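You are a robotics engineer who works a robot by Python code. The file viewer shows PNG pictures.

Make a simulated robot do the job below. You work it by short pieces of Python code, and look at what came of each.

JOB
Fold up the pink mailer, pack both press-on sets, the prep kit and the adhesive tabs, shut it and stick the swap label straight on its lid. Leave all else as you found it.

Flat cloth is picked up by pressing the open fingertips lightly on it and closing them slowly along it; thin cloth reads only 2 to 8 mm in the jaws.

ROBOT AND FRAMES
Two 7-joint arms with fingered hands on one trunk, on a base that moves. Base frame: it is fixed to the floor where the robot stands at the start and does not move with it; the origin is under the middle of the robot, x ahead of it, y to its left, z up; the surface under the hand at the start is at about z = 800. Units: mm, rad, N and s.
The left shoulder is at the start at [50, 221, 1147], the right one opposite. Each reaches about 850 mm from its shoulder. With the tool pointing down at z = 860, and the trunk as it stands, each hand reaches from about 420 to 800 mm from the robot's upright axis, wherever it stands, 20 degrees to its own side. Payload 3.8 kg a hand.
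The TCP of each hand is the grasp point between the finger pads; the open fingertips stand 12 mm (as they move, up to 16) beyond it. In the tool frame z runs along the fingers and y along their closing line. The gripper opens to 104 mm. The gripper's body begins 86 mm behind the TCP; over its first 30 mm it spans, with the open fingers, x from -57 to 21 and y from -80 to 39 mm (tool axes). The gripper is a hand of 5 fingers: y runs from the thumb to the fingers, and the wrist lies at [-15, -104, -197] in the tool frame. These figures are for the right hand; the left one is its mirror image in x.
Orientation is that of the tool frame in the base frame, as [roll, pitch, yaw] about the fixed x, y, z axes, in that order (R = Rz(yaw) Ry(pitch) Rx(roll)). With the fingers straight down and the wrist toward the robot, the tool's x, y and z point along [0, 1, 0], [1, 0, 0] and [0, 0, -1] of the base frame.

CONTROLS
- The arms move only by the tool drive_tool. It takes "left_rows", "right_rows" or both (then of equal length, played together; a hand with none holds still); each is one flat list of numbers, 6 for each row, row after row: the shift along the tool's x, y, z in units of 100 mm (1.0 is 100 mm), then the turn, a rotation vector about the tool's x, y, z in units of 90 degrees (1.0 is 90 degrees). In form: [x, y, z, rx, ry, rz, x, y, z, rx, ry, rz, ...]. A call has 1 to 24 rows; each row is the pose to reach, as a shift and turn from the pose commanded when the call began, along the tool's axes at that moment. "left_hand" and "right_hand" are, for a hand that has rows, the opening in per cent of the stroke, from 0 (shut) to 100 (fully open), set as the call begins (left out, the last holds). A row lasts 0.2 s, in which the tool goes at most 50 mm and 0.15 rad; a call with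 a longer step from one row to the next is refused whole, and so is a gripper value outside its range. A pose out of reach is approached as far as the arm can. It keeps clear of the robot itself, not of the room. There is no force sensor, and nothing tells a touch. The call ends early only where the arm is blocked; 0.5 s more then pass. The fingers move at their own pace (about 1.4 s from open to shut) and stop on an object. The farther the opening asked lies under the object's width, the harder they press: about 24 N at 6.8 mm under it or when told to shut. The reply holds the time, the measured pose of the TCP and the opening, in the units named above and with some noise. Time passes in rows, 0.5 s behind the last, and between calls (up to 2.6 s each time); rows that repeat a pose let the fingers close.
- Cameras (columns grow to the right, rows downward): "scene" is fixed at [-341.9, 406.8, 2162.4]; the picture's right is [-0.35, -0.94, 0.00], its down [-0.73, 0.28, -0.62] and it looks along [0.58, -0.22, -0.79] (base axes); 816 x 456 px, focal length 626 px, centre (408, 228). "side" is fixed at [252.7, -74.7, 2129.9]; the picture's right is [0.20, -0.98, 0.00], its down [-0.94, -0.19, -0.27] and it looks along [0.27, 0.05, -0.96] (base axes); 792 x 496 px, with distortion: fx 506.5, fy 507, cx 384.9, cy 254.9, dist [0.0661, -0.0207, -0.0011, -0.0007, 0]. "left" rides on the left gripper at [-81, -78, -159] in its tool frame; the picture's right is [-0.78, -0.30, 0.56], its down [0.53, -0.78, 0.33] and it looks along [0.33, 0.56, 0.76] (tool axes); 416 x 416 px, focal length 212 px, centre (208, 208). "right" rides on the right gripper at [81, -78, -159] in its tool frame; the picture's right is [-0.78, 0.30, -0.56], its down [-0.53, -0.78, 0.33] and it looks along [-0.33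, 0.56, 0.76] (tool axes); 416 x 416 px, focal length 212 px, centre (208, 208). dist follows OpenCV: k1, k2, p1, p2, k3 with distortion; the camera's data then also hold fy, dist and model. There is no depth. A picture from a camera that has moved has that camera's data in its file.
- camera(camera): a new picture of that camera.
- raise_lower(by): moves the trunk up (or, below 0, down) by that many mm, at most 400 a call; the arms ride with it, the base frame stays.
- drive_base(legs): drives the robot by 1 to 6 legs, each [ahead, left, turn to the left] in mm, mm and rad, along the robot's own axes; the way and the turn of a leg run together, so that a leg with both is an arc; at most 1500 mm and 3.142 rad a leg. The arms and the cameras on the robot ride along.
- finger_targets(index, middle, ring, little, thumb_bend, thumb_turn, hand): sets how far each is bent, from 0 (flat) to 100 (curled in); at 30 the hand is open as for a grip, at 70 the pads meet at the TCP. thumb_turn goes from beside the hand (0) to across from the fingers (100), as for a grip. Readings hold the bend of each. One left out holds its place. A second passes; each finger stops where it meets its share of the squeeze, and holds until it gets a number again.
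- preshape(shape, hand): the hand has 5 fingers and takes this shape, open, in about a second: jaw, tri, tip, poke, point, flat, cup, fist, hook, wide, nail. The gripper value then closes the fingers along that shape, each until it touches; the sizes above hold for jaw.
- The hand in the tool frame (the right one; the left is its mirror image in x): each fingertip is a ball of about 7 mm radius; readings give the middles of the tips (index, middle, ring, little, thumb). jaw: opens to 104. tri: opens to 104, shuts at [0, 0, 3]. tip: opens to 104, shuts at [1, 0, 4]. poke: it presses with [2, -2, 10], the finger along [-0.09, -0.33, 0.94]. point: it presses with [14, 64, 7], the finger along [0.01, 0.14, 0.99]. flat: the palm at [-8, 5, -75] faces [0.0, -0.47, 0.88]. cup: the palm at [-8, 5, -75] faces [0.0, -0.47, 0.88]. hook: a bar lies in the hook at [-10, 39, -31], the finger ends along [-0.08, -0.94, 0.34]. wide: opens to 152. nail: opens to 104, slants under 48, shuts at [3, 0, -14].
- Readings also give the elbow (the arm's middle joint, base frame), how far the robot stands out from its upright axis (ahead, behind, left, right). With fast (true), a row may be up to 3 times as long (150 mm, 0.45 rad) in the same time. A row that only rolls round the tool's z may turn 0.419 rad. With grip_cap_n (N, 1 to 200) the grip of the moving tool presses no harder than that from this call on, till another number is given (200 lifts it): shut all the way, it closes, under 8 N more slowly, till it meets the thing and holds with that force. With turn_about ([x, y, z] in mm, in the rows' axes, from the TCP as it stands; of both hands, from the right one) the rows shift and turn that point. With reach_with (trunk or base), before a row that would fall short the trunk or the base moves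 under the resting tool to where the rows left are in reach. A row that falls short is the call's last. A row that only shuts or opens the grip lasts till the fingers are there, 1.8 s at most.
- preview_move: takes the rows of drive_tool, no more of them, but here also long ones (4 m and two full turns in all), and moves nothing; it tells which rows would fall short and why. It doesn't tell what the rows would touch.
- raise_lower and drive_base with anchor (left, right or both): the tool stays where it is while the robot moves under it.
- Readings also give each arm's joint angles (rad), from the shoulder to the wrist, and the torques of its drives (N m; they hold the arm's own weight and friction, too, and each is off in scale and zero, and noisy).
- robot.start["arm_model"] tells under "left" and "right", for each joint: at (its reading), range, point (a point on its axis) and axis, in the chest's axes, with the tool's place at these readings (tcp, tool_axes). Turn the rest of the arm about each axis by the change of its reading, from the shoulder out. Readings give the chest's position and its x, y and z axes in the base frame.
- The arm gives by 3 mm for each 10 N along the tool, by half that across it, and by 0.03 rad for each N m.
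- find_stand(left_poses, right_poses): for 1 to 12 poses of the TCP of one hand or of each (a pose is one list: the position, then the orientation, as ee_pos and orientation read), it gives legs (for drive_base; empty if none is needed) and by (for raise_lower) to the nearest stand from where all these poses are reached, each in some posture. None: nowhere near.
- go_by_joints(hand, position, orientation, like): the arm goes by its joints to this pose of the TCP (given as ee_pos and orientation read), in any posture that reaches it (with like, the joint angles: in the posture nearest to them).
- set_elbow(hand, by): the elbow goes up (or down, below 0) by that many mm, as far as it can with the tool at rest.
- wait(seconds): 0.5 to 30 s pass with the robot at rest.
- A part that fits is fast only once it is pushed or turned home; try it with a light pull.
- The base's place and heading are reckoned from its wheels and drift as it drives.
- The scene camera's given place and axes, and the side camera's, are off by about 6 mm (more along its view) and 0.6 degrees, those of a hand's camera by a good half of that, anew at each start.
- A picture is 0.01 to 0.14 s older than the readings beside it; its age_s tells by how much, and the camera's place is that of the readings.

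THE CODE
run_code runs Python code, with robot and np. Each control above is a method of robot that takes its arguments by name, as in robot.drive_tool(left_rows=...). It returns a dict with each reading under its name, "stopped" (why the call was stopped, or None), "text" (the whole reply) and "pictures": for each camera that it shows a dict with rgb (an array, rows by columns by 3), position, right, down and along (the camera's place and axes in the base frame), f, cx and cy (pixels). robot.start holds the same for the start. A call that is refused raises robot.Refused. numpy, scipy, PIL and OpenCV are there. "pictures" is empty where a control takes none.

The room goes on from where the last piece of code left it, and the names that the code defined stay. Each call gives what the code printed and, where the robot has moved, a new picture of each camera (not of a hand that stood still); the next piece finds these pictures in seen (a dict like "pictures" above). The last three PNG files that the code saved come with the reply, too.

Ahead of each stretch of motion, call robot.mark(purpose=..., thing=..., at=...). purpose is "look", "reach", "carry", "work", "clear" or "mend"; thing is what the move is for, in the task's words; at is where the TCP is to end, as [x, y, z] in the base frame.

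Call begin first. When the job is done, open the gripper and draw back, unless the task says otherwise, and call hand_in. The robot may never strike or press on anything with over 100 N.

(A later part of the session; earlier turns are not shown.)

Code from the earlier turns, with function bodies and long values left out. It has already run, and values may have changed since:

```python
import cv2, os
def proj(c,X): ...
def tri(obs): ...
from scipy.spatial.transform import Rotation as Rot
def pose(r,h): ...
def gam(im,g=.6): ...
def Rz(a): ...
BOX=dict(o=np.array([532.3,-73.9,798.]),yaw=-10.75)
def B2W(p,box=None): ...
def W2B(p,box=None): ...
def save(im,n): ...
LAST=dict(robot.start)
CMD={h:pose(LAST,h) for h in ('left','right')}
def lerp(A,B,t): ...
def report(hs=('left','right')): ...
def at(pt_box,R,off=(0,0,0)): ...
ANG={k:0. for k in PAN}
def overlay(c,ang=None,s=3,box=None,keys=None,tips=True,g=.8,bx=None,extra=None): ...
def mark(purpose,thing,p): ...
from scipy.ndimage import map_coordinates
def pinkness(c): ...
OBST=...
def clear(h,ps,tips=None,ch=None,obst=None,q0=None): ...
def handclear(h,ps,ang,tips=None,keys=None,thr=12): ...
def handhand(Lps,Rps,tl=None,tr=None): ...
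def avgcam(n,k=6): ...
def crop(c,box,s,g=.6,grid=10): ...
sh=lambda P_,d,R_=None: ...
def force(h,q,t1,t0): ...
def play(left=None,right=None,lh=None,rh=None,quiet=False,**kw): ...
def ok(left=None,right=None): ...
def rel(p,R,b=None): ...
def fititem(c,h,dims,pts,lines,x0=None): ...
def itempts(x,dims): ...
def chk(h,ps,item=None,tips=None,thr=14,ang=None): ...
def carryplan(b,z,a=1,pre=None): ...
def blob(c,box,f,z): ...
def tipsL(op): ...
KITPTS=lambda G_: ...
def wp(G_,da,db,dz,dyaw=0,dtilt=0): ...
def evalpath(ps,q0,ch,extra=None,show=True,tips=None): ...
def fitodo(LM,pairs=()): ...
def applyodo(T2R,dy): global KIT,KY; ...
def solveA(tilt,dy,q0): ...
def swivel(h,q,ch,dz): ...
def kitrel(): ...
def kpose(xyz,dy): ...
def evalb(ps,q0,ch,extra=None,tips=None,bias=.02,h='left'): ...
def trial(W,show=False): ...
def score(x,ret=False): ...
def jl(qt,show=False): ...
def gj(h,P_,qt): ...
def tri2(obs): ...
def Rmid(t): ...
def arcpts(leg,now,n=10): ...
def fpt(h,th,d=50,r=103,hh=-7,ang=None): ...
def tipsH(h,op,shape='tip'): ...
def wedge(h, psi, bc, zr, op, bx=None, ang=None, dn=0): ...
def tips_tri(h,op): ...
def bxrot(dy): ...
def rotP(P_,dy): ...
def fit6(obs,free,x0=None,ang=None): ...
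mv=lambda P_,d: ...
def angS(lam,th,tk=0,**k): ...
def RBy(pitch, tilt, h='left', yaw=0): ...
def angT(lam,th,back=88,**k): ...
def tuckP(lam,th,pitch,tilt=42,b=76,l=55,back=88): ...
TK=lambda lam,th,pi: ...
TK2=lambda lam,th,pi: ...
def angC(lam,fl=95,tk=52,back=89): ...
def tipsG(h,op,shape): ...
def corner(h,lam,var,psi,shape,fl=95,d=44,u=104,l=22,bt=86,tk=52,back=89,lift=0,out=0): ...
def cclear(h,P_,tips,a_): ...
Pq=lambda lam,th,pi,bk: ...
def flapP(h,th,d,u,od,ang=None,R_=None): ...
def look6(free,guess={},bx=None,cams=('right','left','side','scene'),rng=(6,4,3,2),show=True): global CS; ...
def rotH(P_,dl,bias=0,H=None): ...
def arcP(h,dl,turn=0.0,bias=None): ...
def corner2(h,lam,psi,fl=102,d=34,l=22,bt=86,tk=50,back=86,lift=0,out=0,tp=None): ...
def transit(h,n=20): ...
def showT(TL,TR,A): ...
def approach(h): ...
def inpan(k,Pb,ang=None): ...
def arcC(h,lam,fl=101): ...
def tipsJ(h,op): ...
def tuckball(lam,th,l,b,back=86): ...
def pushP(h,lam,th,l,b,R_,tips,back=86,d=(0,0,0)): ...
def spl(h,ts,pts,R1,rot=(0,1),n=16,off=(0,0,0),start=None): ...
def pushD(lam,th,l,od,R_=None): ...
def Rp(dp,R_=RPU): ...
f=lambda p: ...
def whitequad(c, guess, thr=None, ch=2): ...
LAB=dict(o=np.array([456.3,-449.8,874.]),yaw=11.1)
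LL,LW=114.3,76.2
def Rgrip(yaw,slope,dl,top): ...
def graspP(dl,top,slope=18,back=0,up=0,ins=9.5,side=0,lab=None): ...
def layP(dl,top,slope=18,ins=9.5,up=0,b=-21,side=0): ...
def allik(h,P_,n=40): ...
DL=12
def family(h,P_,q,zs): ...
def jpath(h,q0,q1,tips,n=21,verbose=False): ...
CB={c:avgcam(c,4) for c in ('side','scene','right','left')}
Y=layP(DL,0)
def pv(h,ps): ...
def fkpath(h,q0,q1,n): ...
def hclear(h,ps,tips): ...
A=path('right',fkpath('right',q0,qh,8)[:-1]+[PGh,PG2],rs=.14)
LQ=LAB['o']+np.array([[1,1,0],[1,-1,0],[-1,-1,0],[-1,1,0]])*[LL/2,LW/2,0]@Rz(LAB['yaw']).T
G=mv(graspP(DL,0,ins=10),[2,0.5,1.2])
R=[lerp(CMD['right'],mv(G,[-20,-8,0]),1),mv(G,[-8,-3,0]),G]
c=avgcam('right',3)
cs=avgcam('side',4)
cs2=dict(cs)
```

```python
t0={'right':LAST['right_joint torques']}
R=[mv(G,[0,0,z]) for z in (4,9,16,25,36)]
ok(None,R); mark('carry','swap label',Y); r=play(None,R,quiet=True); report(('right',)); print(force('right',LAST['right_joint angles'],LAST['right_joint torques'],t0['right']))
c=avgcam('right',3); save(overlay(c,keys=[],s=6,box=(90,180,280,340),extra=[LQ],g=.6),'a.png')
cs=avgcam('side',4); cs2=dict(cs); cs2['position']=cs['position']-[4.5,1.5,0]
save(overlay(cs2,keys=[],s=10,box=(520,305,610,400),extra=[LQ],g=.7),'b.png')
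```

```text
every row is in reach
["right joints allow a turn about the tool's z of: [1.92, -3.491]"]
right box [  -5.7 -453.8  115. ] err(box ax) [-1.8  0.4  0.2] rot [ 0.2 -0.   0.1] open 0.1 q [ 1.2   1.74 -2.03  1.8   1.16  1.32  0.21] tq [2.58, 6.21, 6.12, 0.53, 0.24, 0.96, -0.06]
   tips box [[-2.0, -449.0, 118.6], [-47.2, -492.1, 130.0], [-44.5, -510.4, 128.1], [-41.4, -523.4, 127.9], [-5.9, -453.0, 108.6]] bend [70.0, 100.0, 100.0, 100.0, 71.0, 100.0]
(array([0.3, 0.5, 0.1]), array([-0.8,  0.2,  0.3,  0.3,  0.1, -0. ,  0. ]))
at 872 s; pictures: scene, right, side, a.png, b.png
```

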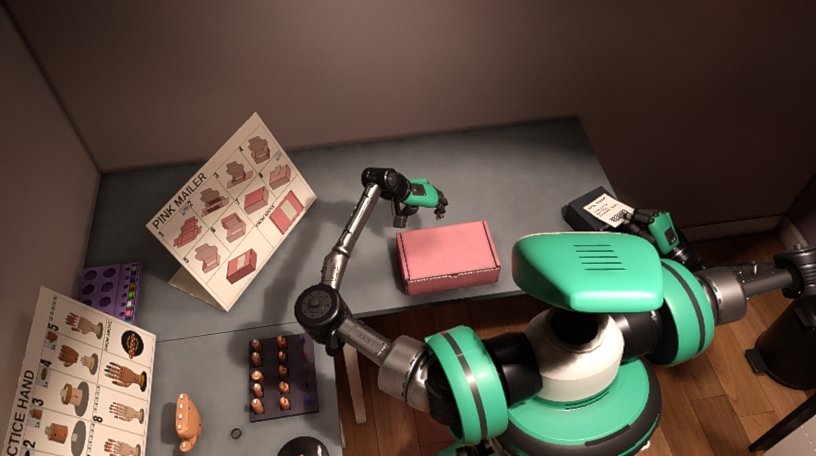

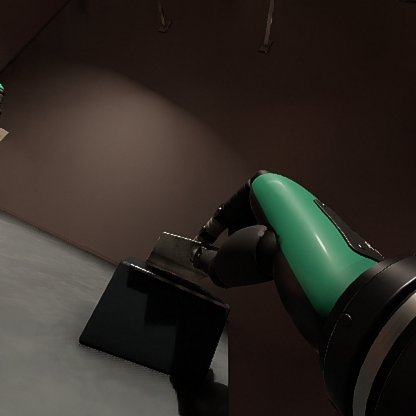

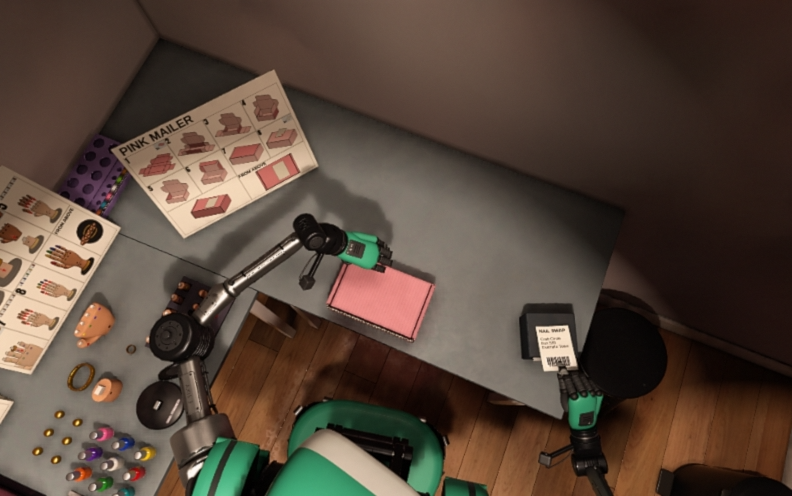

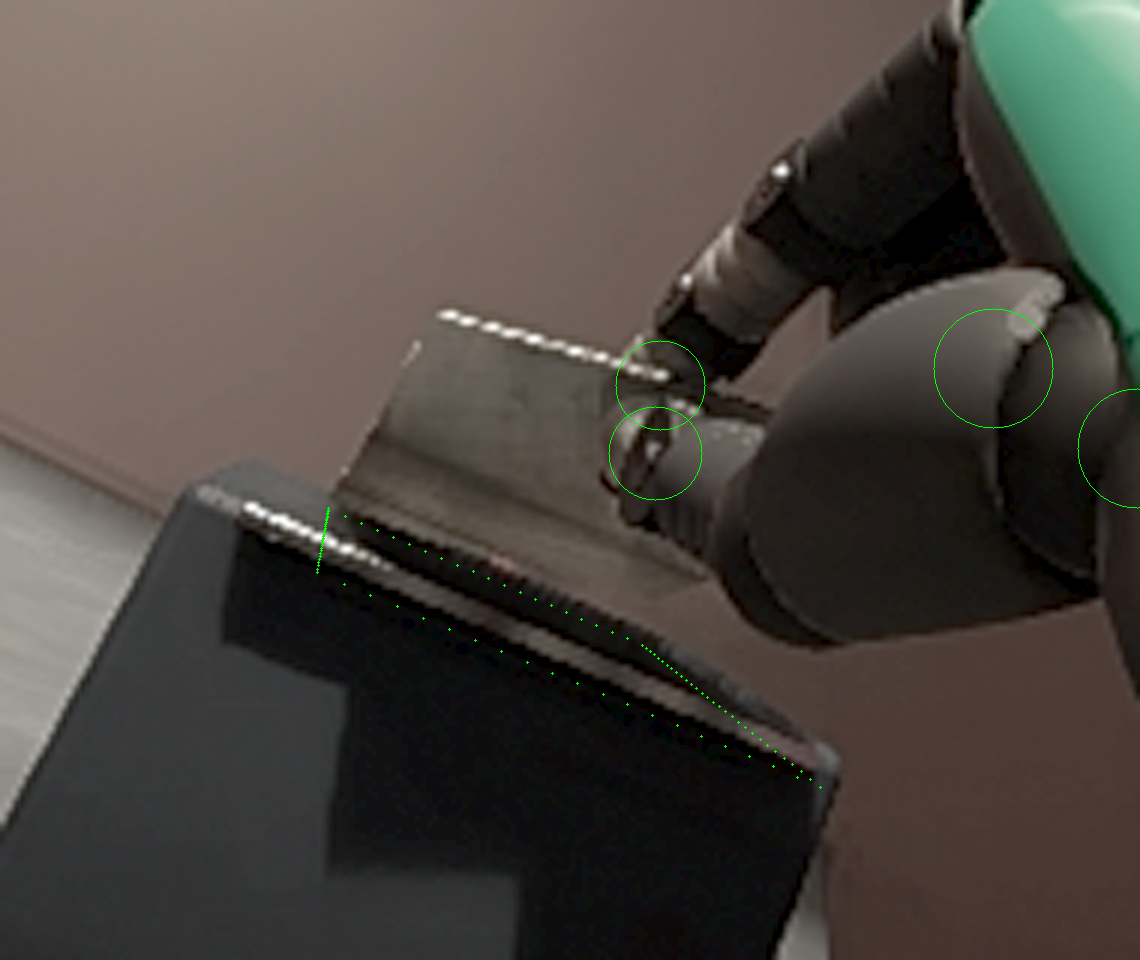

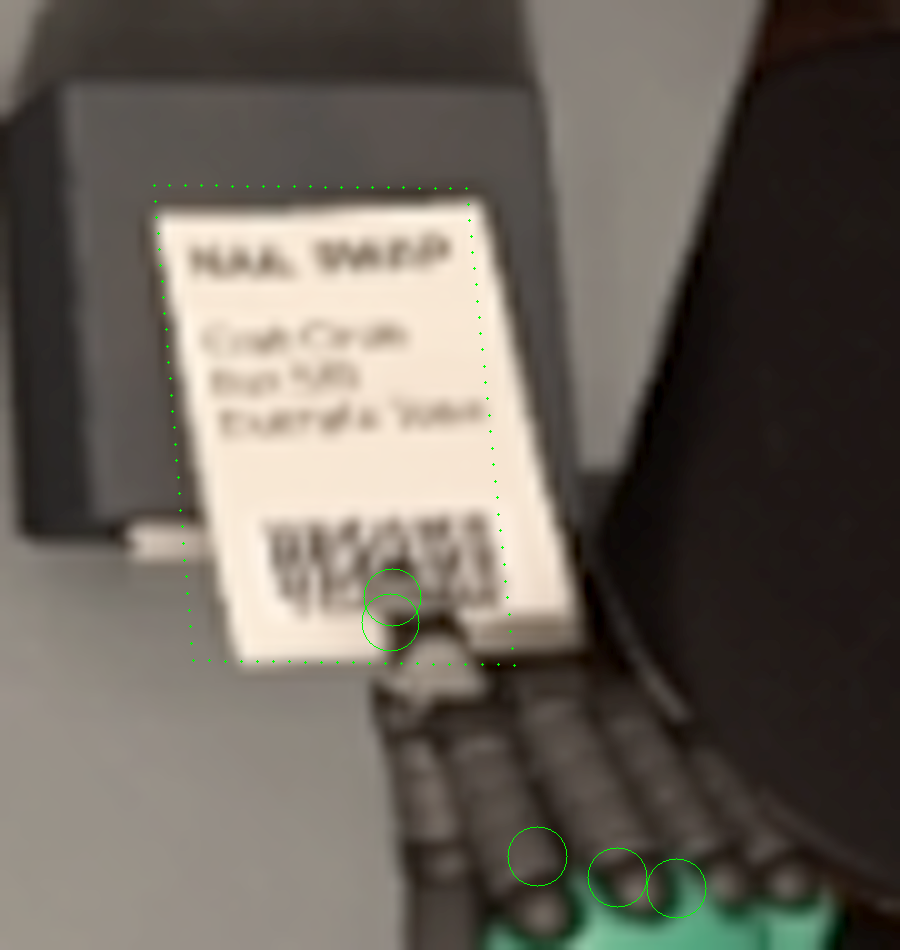

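```python
YH=layP(DL,0,up=52,b=-48)
c0=W2B(CMD['right'][0]); y1=W2B(YH[0])
TR=spl('right',[.14,.3,.62,1],[c0+[4,2,34],c0+[25,60,50],[18,-240,160],y1],YH[1],rot=(.15,1),n=16)
print([W2B(p[0]).round(0).tolist() for p in TR]); o=clear('right',TR,tips=tipsG('right',0,'tip')); print(np.array([x[0] for x in o]).round(2)[::2])
print(handhand([CMD['left']],TR,tipsJ('left',68),tipsG('right',0,'tip')))
print(pv('right',TR+[Y]))
```

```text
[[-3.0, -454.0, 133.0], [-1.0, -453.0, 146.0], [6.0, -443.0, 156.0], [17.0, -417.0, 163.0], [21.0, -389.0, 165.0], [21.0, -361.0, 164.0], [20.0, -332.0, 163.0], [20.0, -300.0, 162.0], [19.0, -269.0, 160.0], [18.0, -238.0, 160.0], [14.0, -207.0, 160.0], [7.0, -176.0, 160.0], [-3.0, -144.0, 160.0], [-16.0, -113.0, 160.0], [-30.0, -81.0, 161.0], [-46.0, -49.0, 161.0]]
right n 16 ikerr 0.0 q [ 1.13  0.56 -1.86  2.17  2.07  1.82 -1.41] elbow [ 265. -387.  992.] min elbow z 992 {('stand', 'hand'): (44, 0, 38), ('label', 'hand'): (40, 0, 38)}
[[ 1.21  1.79 -2.    1.84  1.14  1.27  0.23]
 [ 1.23  1.84 -1.95  1.92  1.16  1.18  0.21]
 [ 1.28  1.79 -1.95  2.07  1.33  1.08 -0.03]
 [ 1.3   1.68 -1.99  2.2   1.52  1.1  -0.33]
 [ 1.3   1.5  -2.01  2.27  1.73  1.2  -0.63]
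 [ 1.28  1.26 -1.99  2.3   1.91  1.37 -0.89]
 [ 1.23  0.99 -1.94  2.29  2.02  1.56 -1.12]
 [ 1.16  0.7  -1.89  2.23  2.06  1.74 -1.32]]
91
every row is in reach
at 872 s; pictures: scene, side
```

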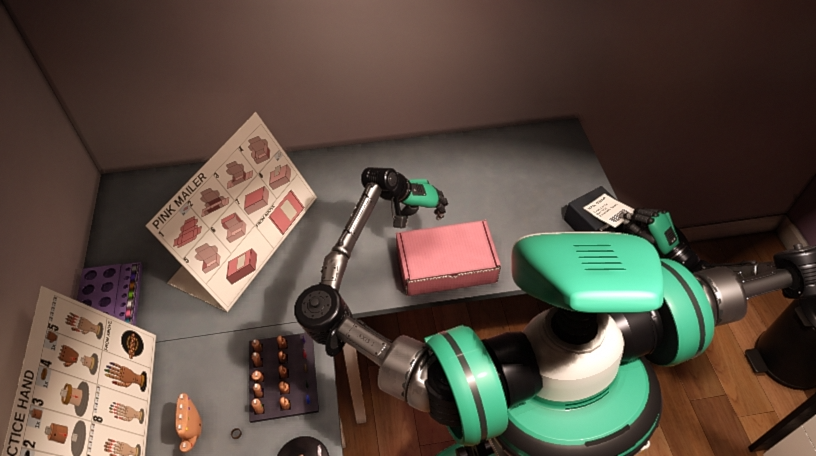

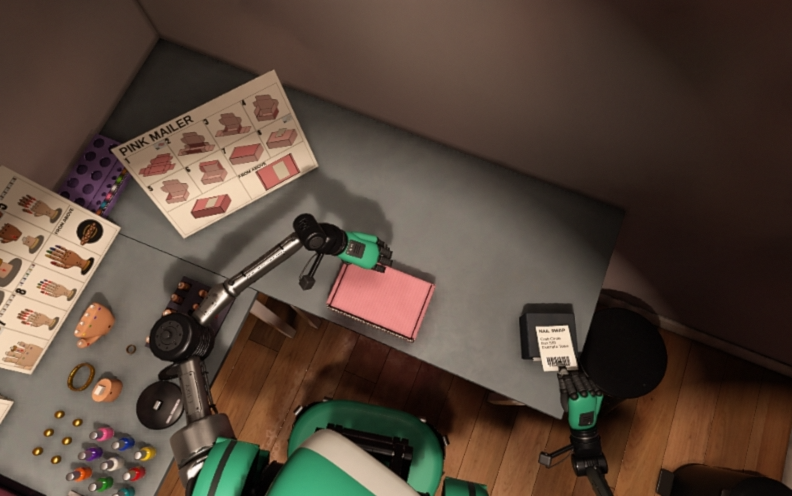

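```python
r=play(None,TR[:10],quiet=True); report(('right',)); print(LAST['right_fingertips'],LAST['right_elbow'])
CL_={k:avgcam(k,3) for k in('side','scene','right','left')}
save(np.hstack([gam(cv2.resize(CL_[k]['rgb'],None,fx=2.2,fy=2.2,interpolation=cv2.INTER_CUBIC),.7) for k in ('right','left')]),'a.png')
save(crop(CL_['side'],(430,270,530,380),9,g=.8,grid=10),'b.png')
```

```text
["right joints allow a turn about the tool's z of: [1.571, -1.571]"]
right box [  16.  -239.2  157.9] err(box ax) [-1.8 -1.7 -2.1] rot [-0.1  0.2 -0.1] open 0.1 q [ 1.27  1.39 -2.    2.3   1.82  1.28 -0.77] tq [5.97, 3.89, 6.8, 3.07, -0.83, 0.58, -0.03]
   tips box [[20.7, -235.3, 161.4], [-32.6, -267.6, 173.2], [-33.9, -286.1, 171.4], [-33.8, -299.5, 171.3], [16.0, -238.5, 151.5]] bend [70.0, 100.0, 100.0, 100.0, 71.0, 100.0]
[[2.2, 5.0, 4.4], [-8.2, -1.9, -57.8], [-25.1, -5.0, -65.0], [-37.6, -5.8, -69.6], [0.3, -6.1, 2.2]] [117.5, -538.7, 1099.5]
at 875 s; pictures: scene, right, side, a.png, b.png
```

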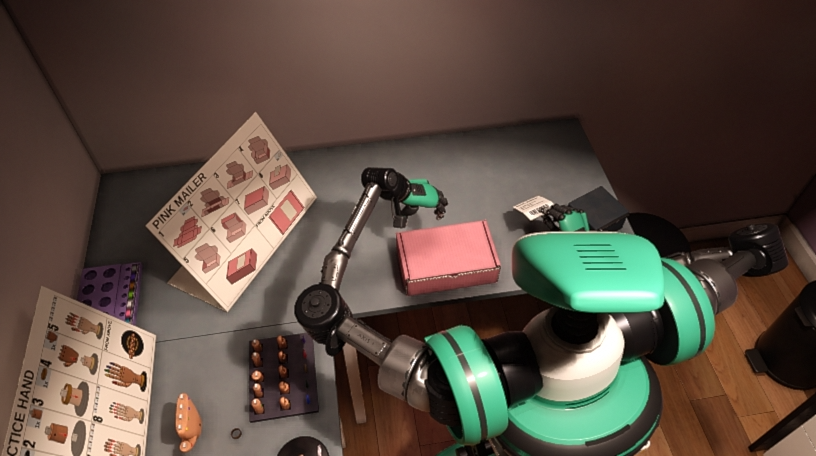

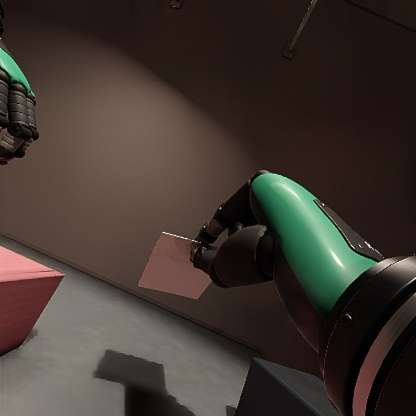

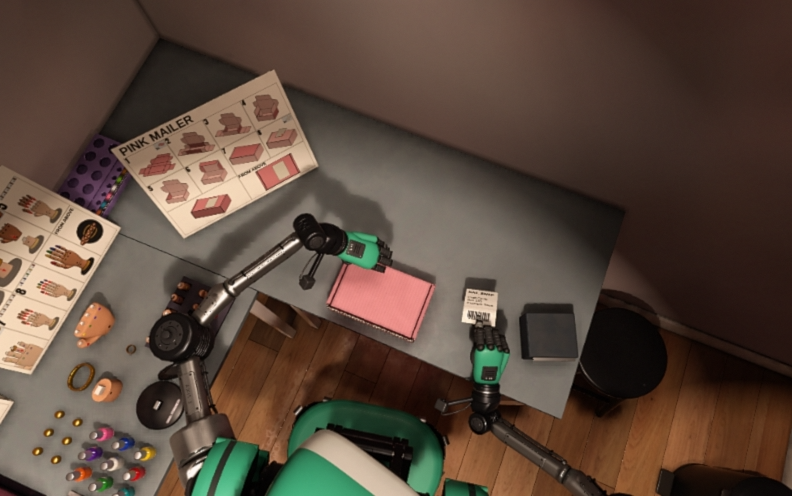

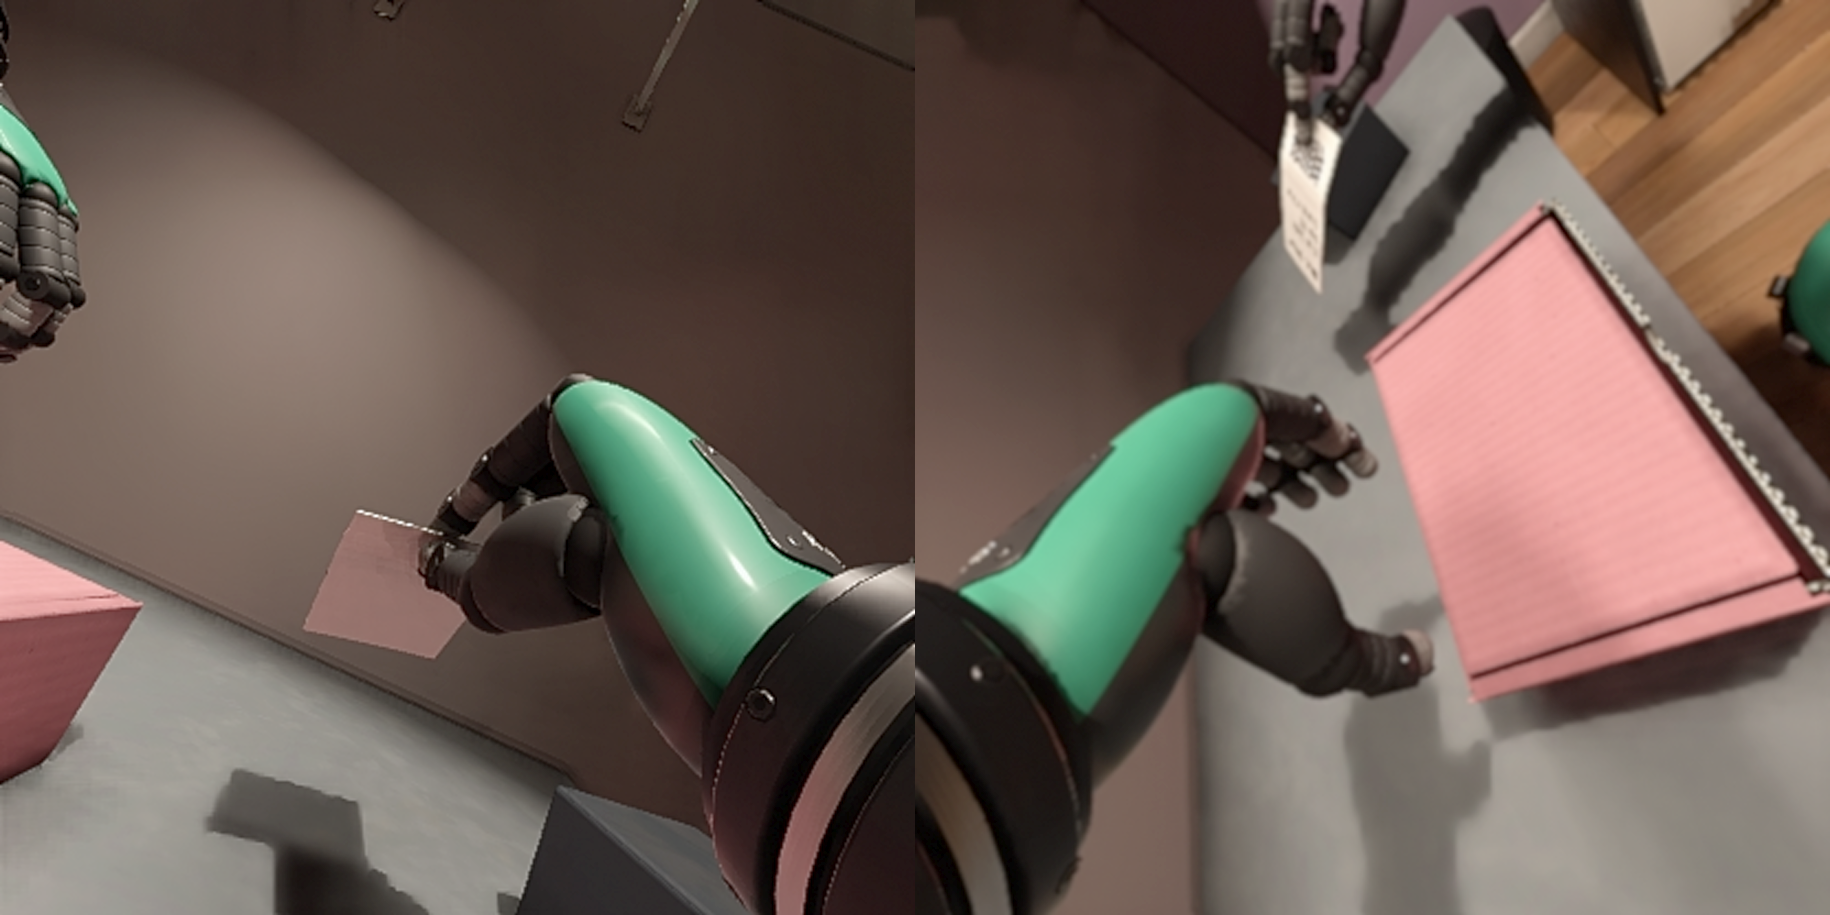

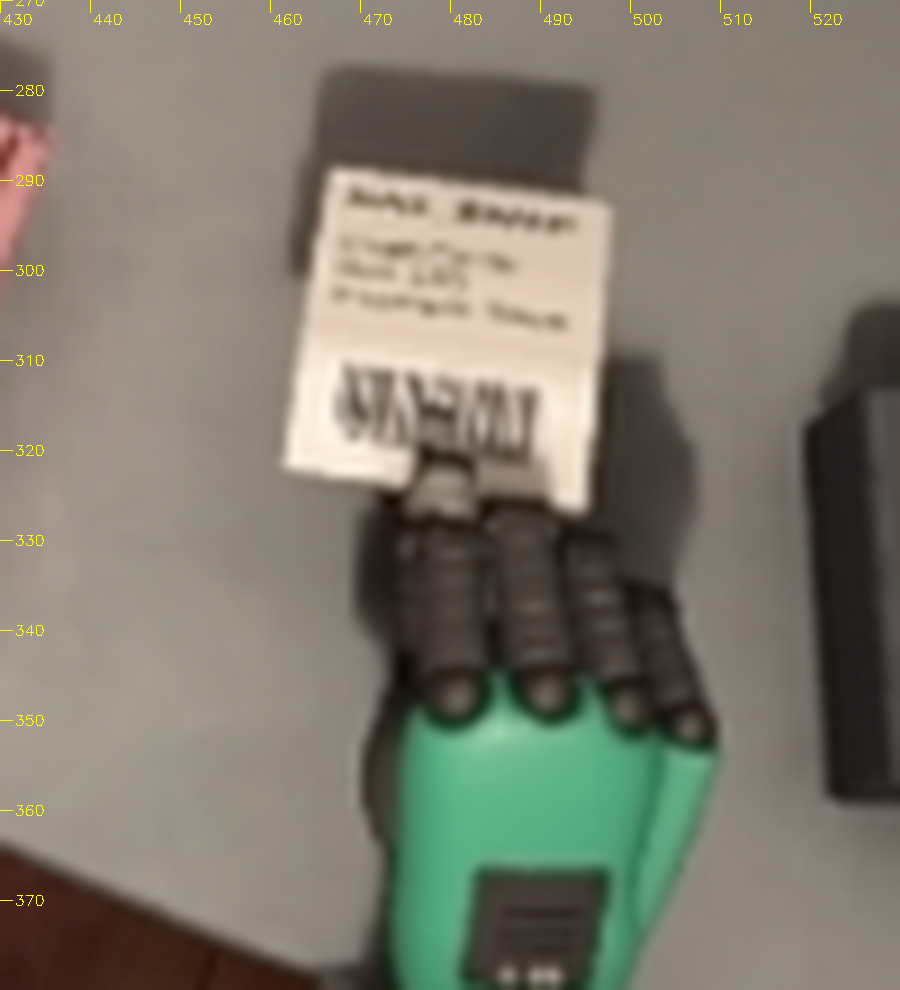

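```python
def offc(c):
    d=dict(c); d['position']=c['position']-[4.5,1.5,0]; return d
cS=offc(CL_['side']); cr=CL_['right']; cl=CL_['left']
save(np.hstack([crop(cr,(125,215,235,315),9,g=.6,grid=10),crop(cl,(140,40,220,140),9,g=1.,grid=10)]),'a.png')
obs={'NL':[(cS,(461.5,321.8)),(cr,(358/2.2,511/2.2)),(cl,(425/2.2,140/2.2))],
 'FL':[(cS,(466.8,288.8)),(cr,(304/2.2,628/2.2)),(cl,(406/2.2,292/2.2))],
 'FR':[(cS,(498,292.7)),(cr,(434/2.2,658/2.2)),(cl,(369/2.2,250/2.2))],
 'NR':[(cS,(495,326.8)),(cl,(370/2.2,113/2.2))]}
p,R_=pose(LAST,'right'); LC={}
for k,o in obs.items():
    X,e=tri(o); LC[k]=X; print(k,'box',W2B(X).round(1),'tool',((X-p)@R_).round(1),e)
print([round(np.linalg.norm(LC[a]-LC[b]),1) for a,b in(('NL','FL'),('FL','FR'),('FR','NR'),('NR','NL'))])
```

```text
NL box [  -0.6 -202.7  155.3] tool [39.8 -5.6 -0.8] [array([ 0.2, -0.2]), array([-0.9,  0.4]), array([ 0. , -0.7])]
FL box [  93.  -192.2   96. ] tool [ 12.5 -32.6 103.6] [array([0.2, 0.1]), array([-0.5, -0. ]), array([-0.2,  0. ])]
FR box [ 111.8 -264.9  107.1] tool [-61.3 -20.2  90.8] [array([ 0.2, -0.7]), array([-0.5,  0.1]), array([ 0.5, -0.9])]
NR box [  21.6 -275.6  165.7] tool [-35.4   7.2 -10.5] [array([ 0.5, -2.8]), array([ 2.8, -3.2])]
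[np.float64(111.2), np.float64(75.9), np.float64(108.1), np.float64(76.9)]
at 875 s; pictures: a.png
```

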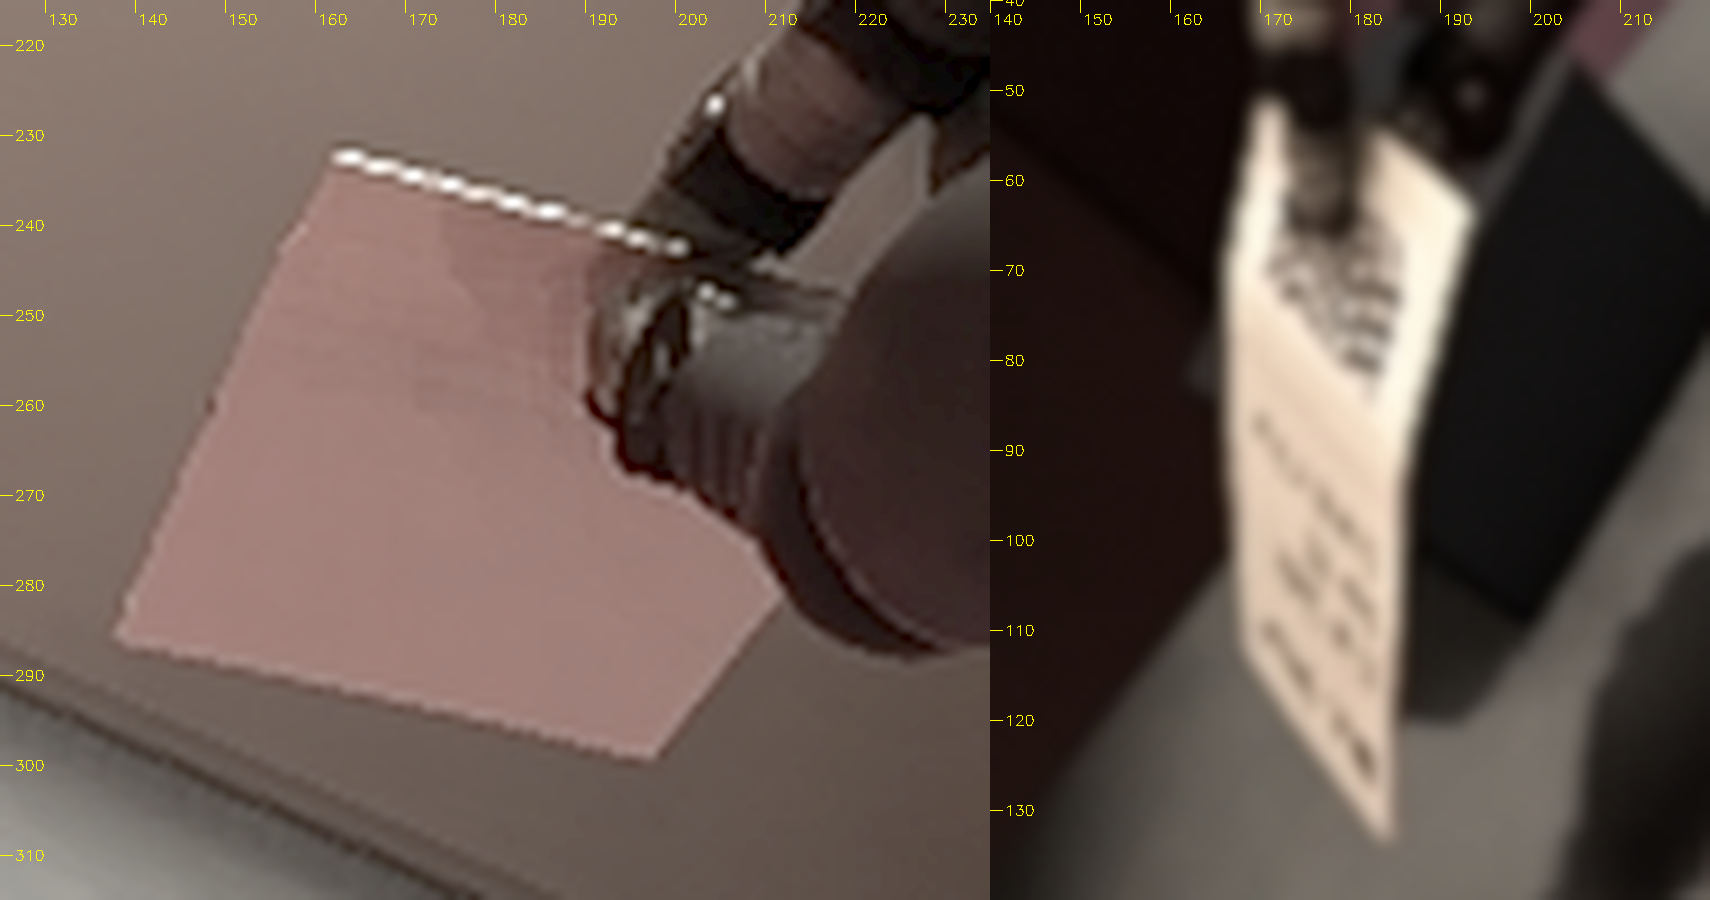

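```python
def edgeline(c,A,B,kind,nin,rg=4,N=40,I=None):
    # A,B: box-frame points; kind 'out' = pink->other step (nin points inward), 'dark' = dark line
    I=(pinkness(c) if kind=='out' else c['rgb'].astype(float)[...,0]) if I is None else I; P=[]
    for s in np.linspace(0,1,N):
        X=np.array(A,float)+(np.array(B,float)-A)*s; o=np.linspace(-rg,rg,81); Xs=B2W(X+np.outer(o,nin)); u=proj(c,Xs)
        if (u<2).any() or (u>np.array(I.shape[::-1])-2).any(): continue
        v=map_coordinates(I,[u[:,1]-.5,u[:,0]-.5],order=3)
        if kind=='out':
            lo,hi=v[:10].mean(),v[-10:].mean()
            if hi-lo<.06: continue
            j=np.flatnonzero(v>(lo+hi)/2).min()
        else:
            j=v.argmin()
            if j<5 or j>75 or min(v[:j].max(),v[j:].max())-v[j]<15: continue
        P.append(X+o[j]*np.array(nin))
    P=np.array(P)
    if len(P)<8: return None
    ax=0 if nin[0]==0 else 1; k=np.polyfit(P[:,ax],P[:,1-ax],1)
    for _ in range(3):
        r=P[:,1-ax]-np.polyval(k,P[:,ax]); m=np.abs(r)<max(.5,2*np.median(np.abs(r))); k=np.polyfit(P[m,ax],P[m,1-ax],1)
    return round(k[1],1),round(np.degrees(np.arctan(k[0]))*(1 if ax==0 else -1),2),int(m.sum())
def boxedges(c,z=76):
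    return dict(gapL=edgeline(c,[-60,110,z],[65,110,z],'dark',[0,-1,0],7),gapR=edgeline(c,[-60,-110,z],[65,-110,z],'dark',[0,1,0],7),back=edgeline(c,[77,-100,z],[77,100,z],'out',[-1,0,0],9),front=edgeline(c,[-73,-100,z],[-73,100,z],'dark',[1,0,0],7))
print(BOX)
for nm,c in(('left',CB['left']),('left2',cl),('right',CB['right']),('side',offc(CB['side'])),('side2',cS),('scene',offc(CB['scene']))): print(nm,boxedges(c))
```

```text
{'o': array([497.10525216, -14.17082408, 798.        ]), 'yaw': np.float64(-10.691043944851904)}
left {'gapL': (np.float64(112.4), np.float64(-0.24), 40), 'gapR': (np.float64(-105.5), np.float64(-1.17), 40), 'back': (np.float64(80.5), np.float64(0.16), 39), 'front': (np.float64(-70.1), np.float64(0.23), 30)}
left2 {'gapL': (np.float64(111.2), np.float64(-0.18), 40), 'gapR': (np.float64(-107.5), np.float64(-1.02), 40), 'back': (np.float64(79.3), np.float64(0.37), 38), 'front': (np.float64(-71.5), np.float64(0.28), 37)}
right {'gapL': (np.float64(109.7), np.float64(0.99), 19), 'gapR': (np.float64(-107.3), np.float64(0.34), 40), 'back': (np.float64(75.2), np.float64(0.37), 33), 'front': None}
side {'gapL': (np.float64(111.5), np.float64(0.33), 33), 'gapR': (np.float64(-107.2), np.float64(0.03), 40), 'back': (np.float64(79.9), np.float64(0.11), 23), 'front': (np.float64(-73.2), np.float64(0.06), 37)}
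side2 {'gapL': (np.float64(111.5), np.float64(0.29), 33), 'gapR': (np.float64(-107.2), np.float64(0.05), 40), 'back': (np.float64(80.0), np.float64(0.12), 24), 'front': (np.float64(-73.1), np.float64(0.05), 37)}
scene {'gapL': (np.float64(112.2), np.float64(-0.03), 39), 'gapR': (np.float64(-106.4), np.float64(-0.22), 40), 'back': (np.float64(77.0), np.float64(0.33), 34), 'front': (np.float64(-75.2), np.float64(0.05), 33)}
at 875 s; pictures: none, as the robot has not moved
```

```python
BOX.update(o=B2W([3.3,2.0,0]),yaw=-10.55); OBST['box']=(BOX['o']+[0,0,38],BOX['yaw'],np.array([78.,120,38]))
LT={k:(v-p)@R_ for k,v in LC.items()}
wT=LT['FL']-LT['FR']; wT/=np.linalg.norm(wT); Fm=(LT['FL']+LT['FR'])/2
def square(R0,w):
    a=R0@w; b=Rz(BOX['yaw'])@np.array([0,1.,0]); v=np.cross(a,b); return Rot.from_rotvec(v/np.linalg.norm(v)*np.arcsin(np.linalg.norm(v))).as_matrix()@R0
RY=square(Rgrip(BOX['yaw'],16,DL,0),wT); print((Rz(BOX['yaw']).T@RY).round(2))
HV=at([57,-21,76+13],RY,Fm); print('tcp',W2B(HV[0]).round(1),{k:W2B(HV[0]+RY@v).round(1).tolist() for k,v in LT.items()})
TR=spl('right',[.55,1],[[-12,-105,158],W2B(HV[0])],RY,rot=(0,.9),n=9)
print([round(W2B(p_[0]+p_[1]@LT['FL'])[2]) for p_ in TR])
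tCl=np.array(LAST['right_fingertips'],float)
LY=at([-43,-21,76+27],RY,[1,0,3.3]); print(handclear('right',LY,ANG,tips=tCl,thr=15),handhand([CMD['left']],TR,tipsJ('left',68),tCl))
o=clear('right',TR+[LY],tips=tCl); print(o[-2][0].round(2)); print(pv('right',TR+[LY,sh(LY,[-35,0,4])]))
```

```text
[[-0.12  0.27  0.96]
 [ 0.97 -0.16  0.17]
 [ 0.2   0.95 -0.24]]
tcp [-31.7 -18.  142.5] {'NL': [-38.8, 21.5, 145.3], 'FL': [57.0, 16.9, 89.0], 'FR': [57.0, -58.9, 89.0], 'NR': [-35.5, -55.4, 144.8]}
[99, 100, 101, 101, 102, 101, 98, 94, 89]
{'lid': (13.6, 39), 'tuck': (13.6, 39)} 63
right n 10 ikerr 0.0 q [ 0.99  0.34 -1.86  1.83  1.99  1.92 -1.21] elbow [ 258. -329.  951.] min elbow z 951 {('box', 'hand'): (13, 9, 39)}
[ 1.05  0.36 -1.81  1.91  2.04  1.89 -1.28]
every row is in reach
at 875 s; pictures: scene, side
```

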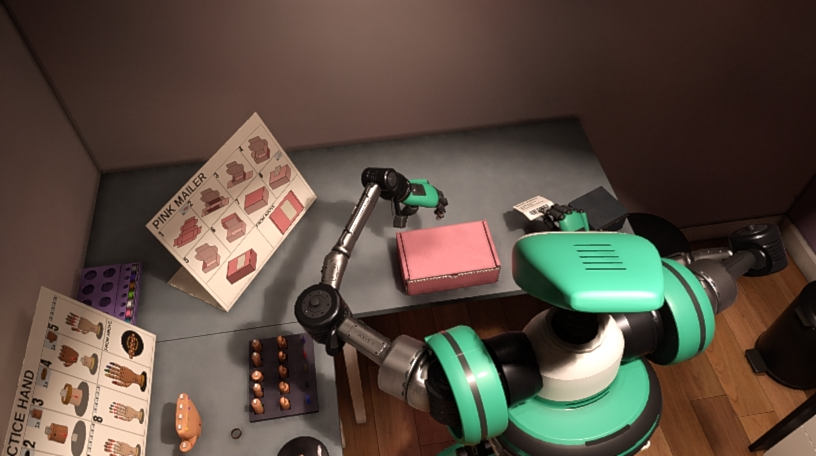

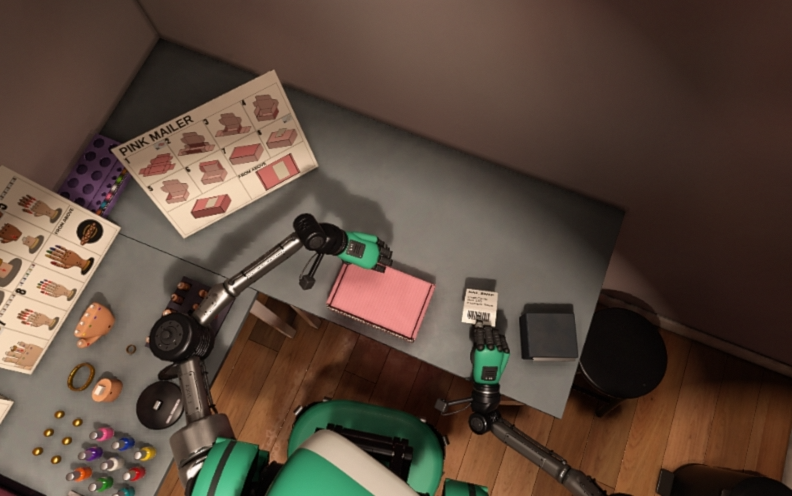

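```python
HV=at([57,-21,76+17],RY,Fm); TR=spl('right',[.55,1],[[-12,-105,160],W2B(HV[0])],RY,rot=(0,.9),n=9)
ok(None,TR); r=play(None,TR,quiet=True); report(('right',)); print(LAST['right_fingertips'],LAST['right_elbow'])
CL_={k:avgcam(k,4) for k in('side','scene','right','left')}; cS=offc(CL_['side']); cr=CL_['right']; cl=CL_['left']
p,R_=pose(LAST,'right'); LQ=np.array([p+R_@LT[k] for k in('FL','FR','NR','NL')])
save(np.hstack([overlay(cr,keys=[],s=6,box=(110,200,260,340),extra=[LQ],g=.6),overlay(cl,keys=[],s=6,box=(190,80,340,220),extra=[LQ],g=1)]),'a.png')
save(overlay(cS,keys=[],s=10,box=(325,255,445,355),extra=[LQ],g=1),'b.png')
```

```text
every row is in reach
["right joints allow a turn about the tool's z of: [1.92, -1.745]"]
right box [-36.5 -18.2 147.7] err(box ax) [-4.8 -0.2  1.2] rot [ 0.2  0.1 -0.1] open 0.1 q [ 0.88  0.39 -1.64  1.93  1.9   1.76 -1.36] tq [9.1, -1.9, 6.02, 4.71, -1.03, -0.12, -0.06]
   tips box [[-31.2, -16.1, 151.8], [-91.3, -35.5, 158.3], [-97.0, -52.6, 153.6], [-100.1, -65.4, 151.4], [-36.1, -16.5, 141.4]] bend [70.0, 100.0, 100.0, 100.0, 71.0, 100.0]
[[2.2, 5.0, 4.4], [-8.2, -1.9, -57.8], [-25.1, -5.0, -65.0], [-37.6, -5.8, -69.6], [0.3, -6.1, 2.2]] [237.4, -339.9, 931.7]
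at 877 s; pictures: scene, right, side, a.png, b.png
```

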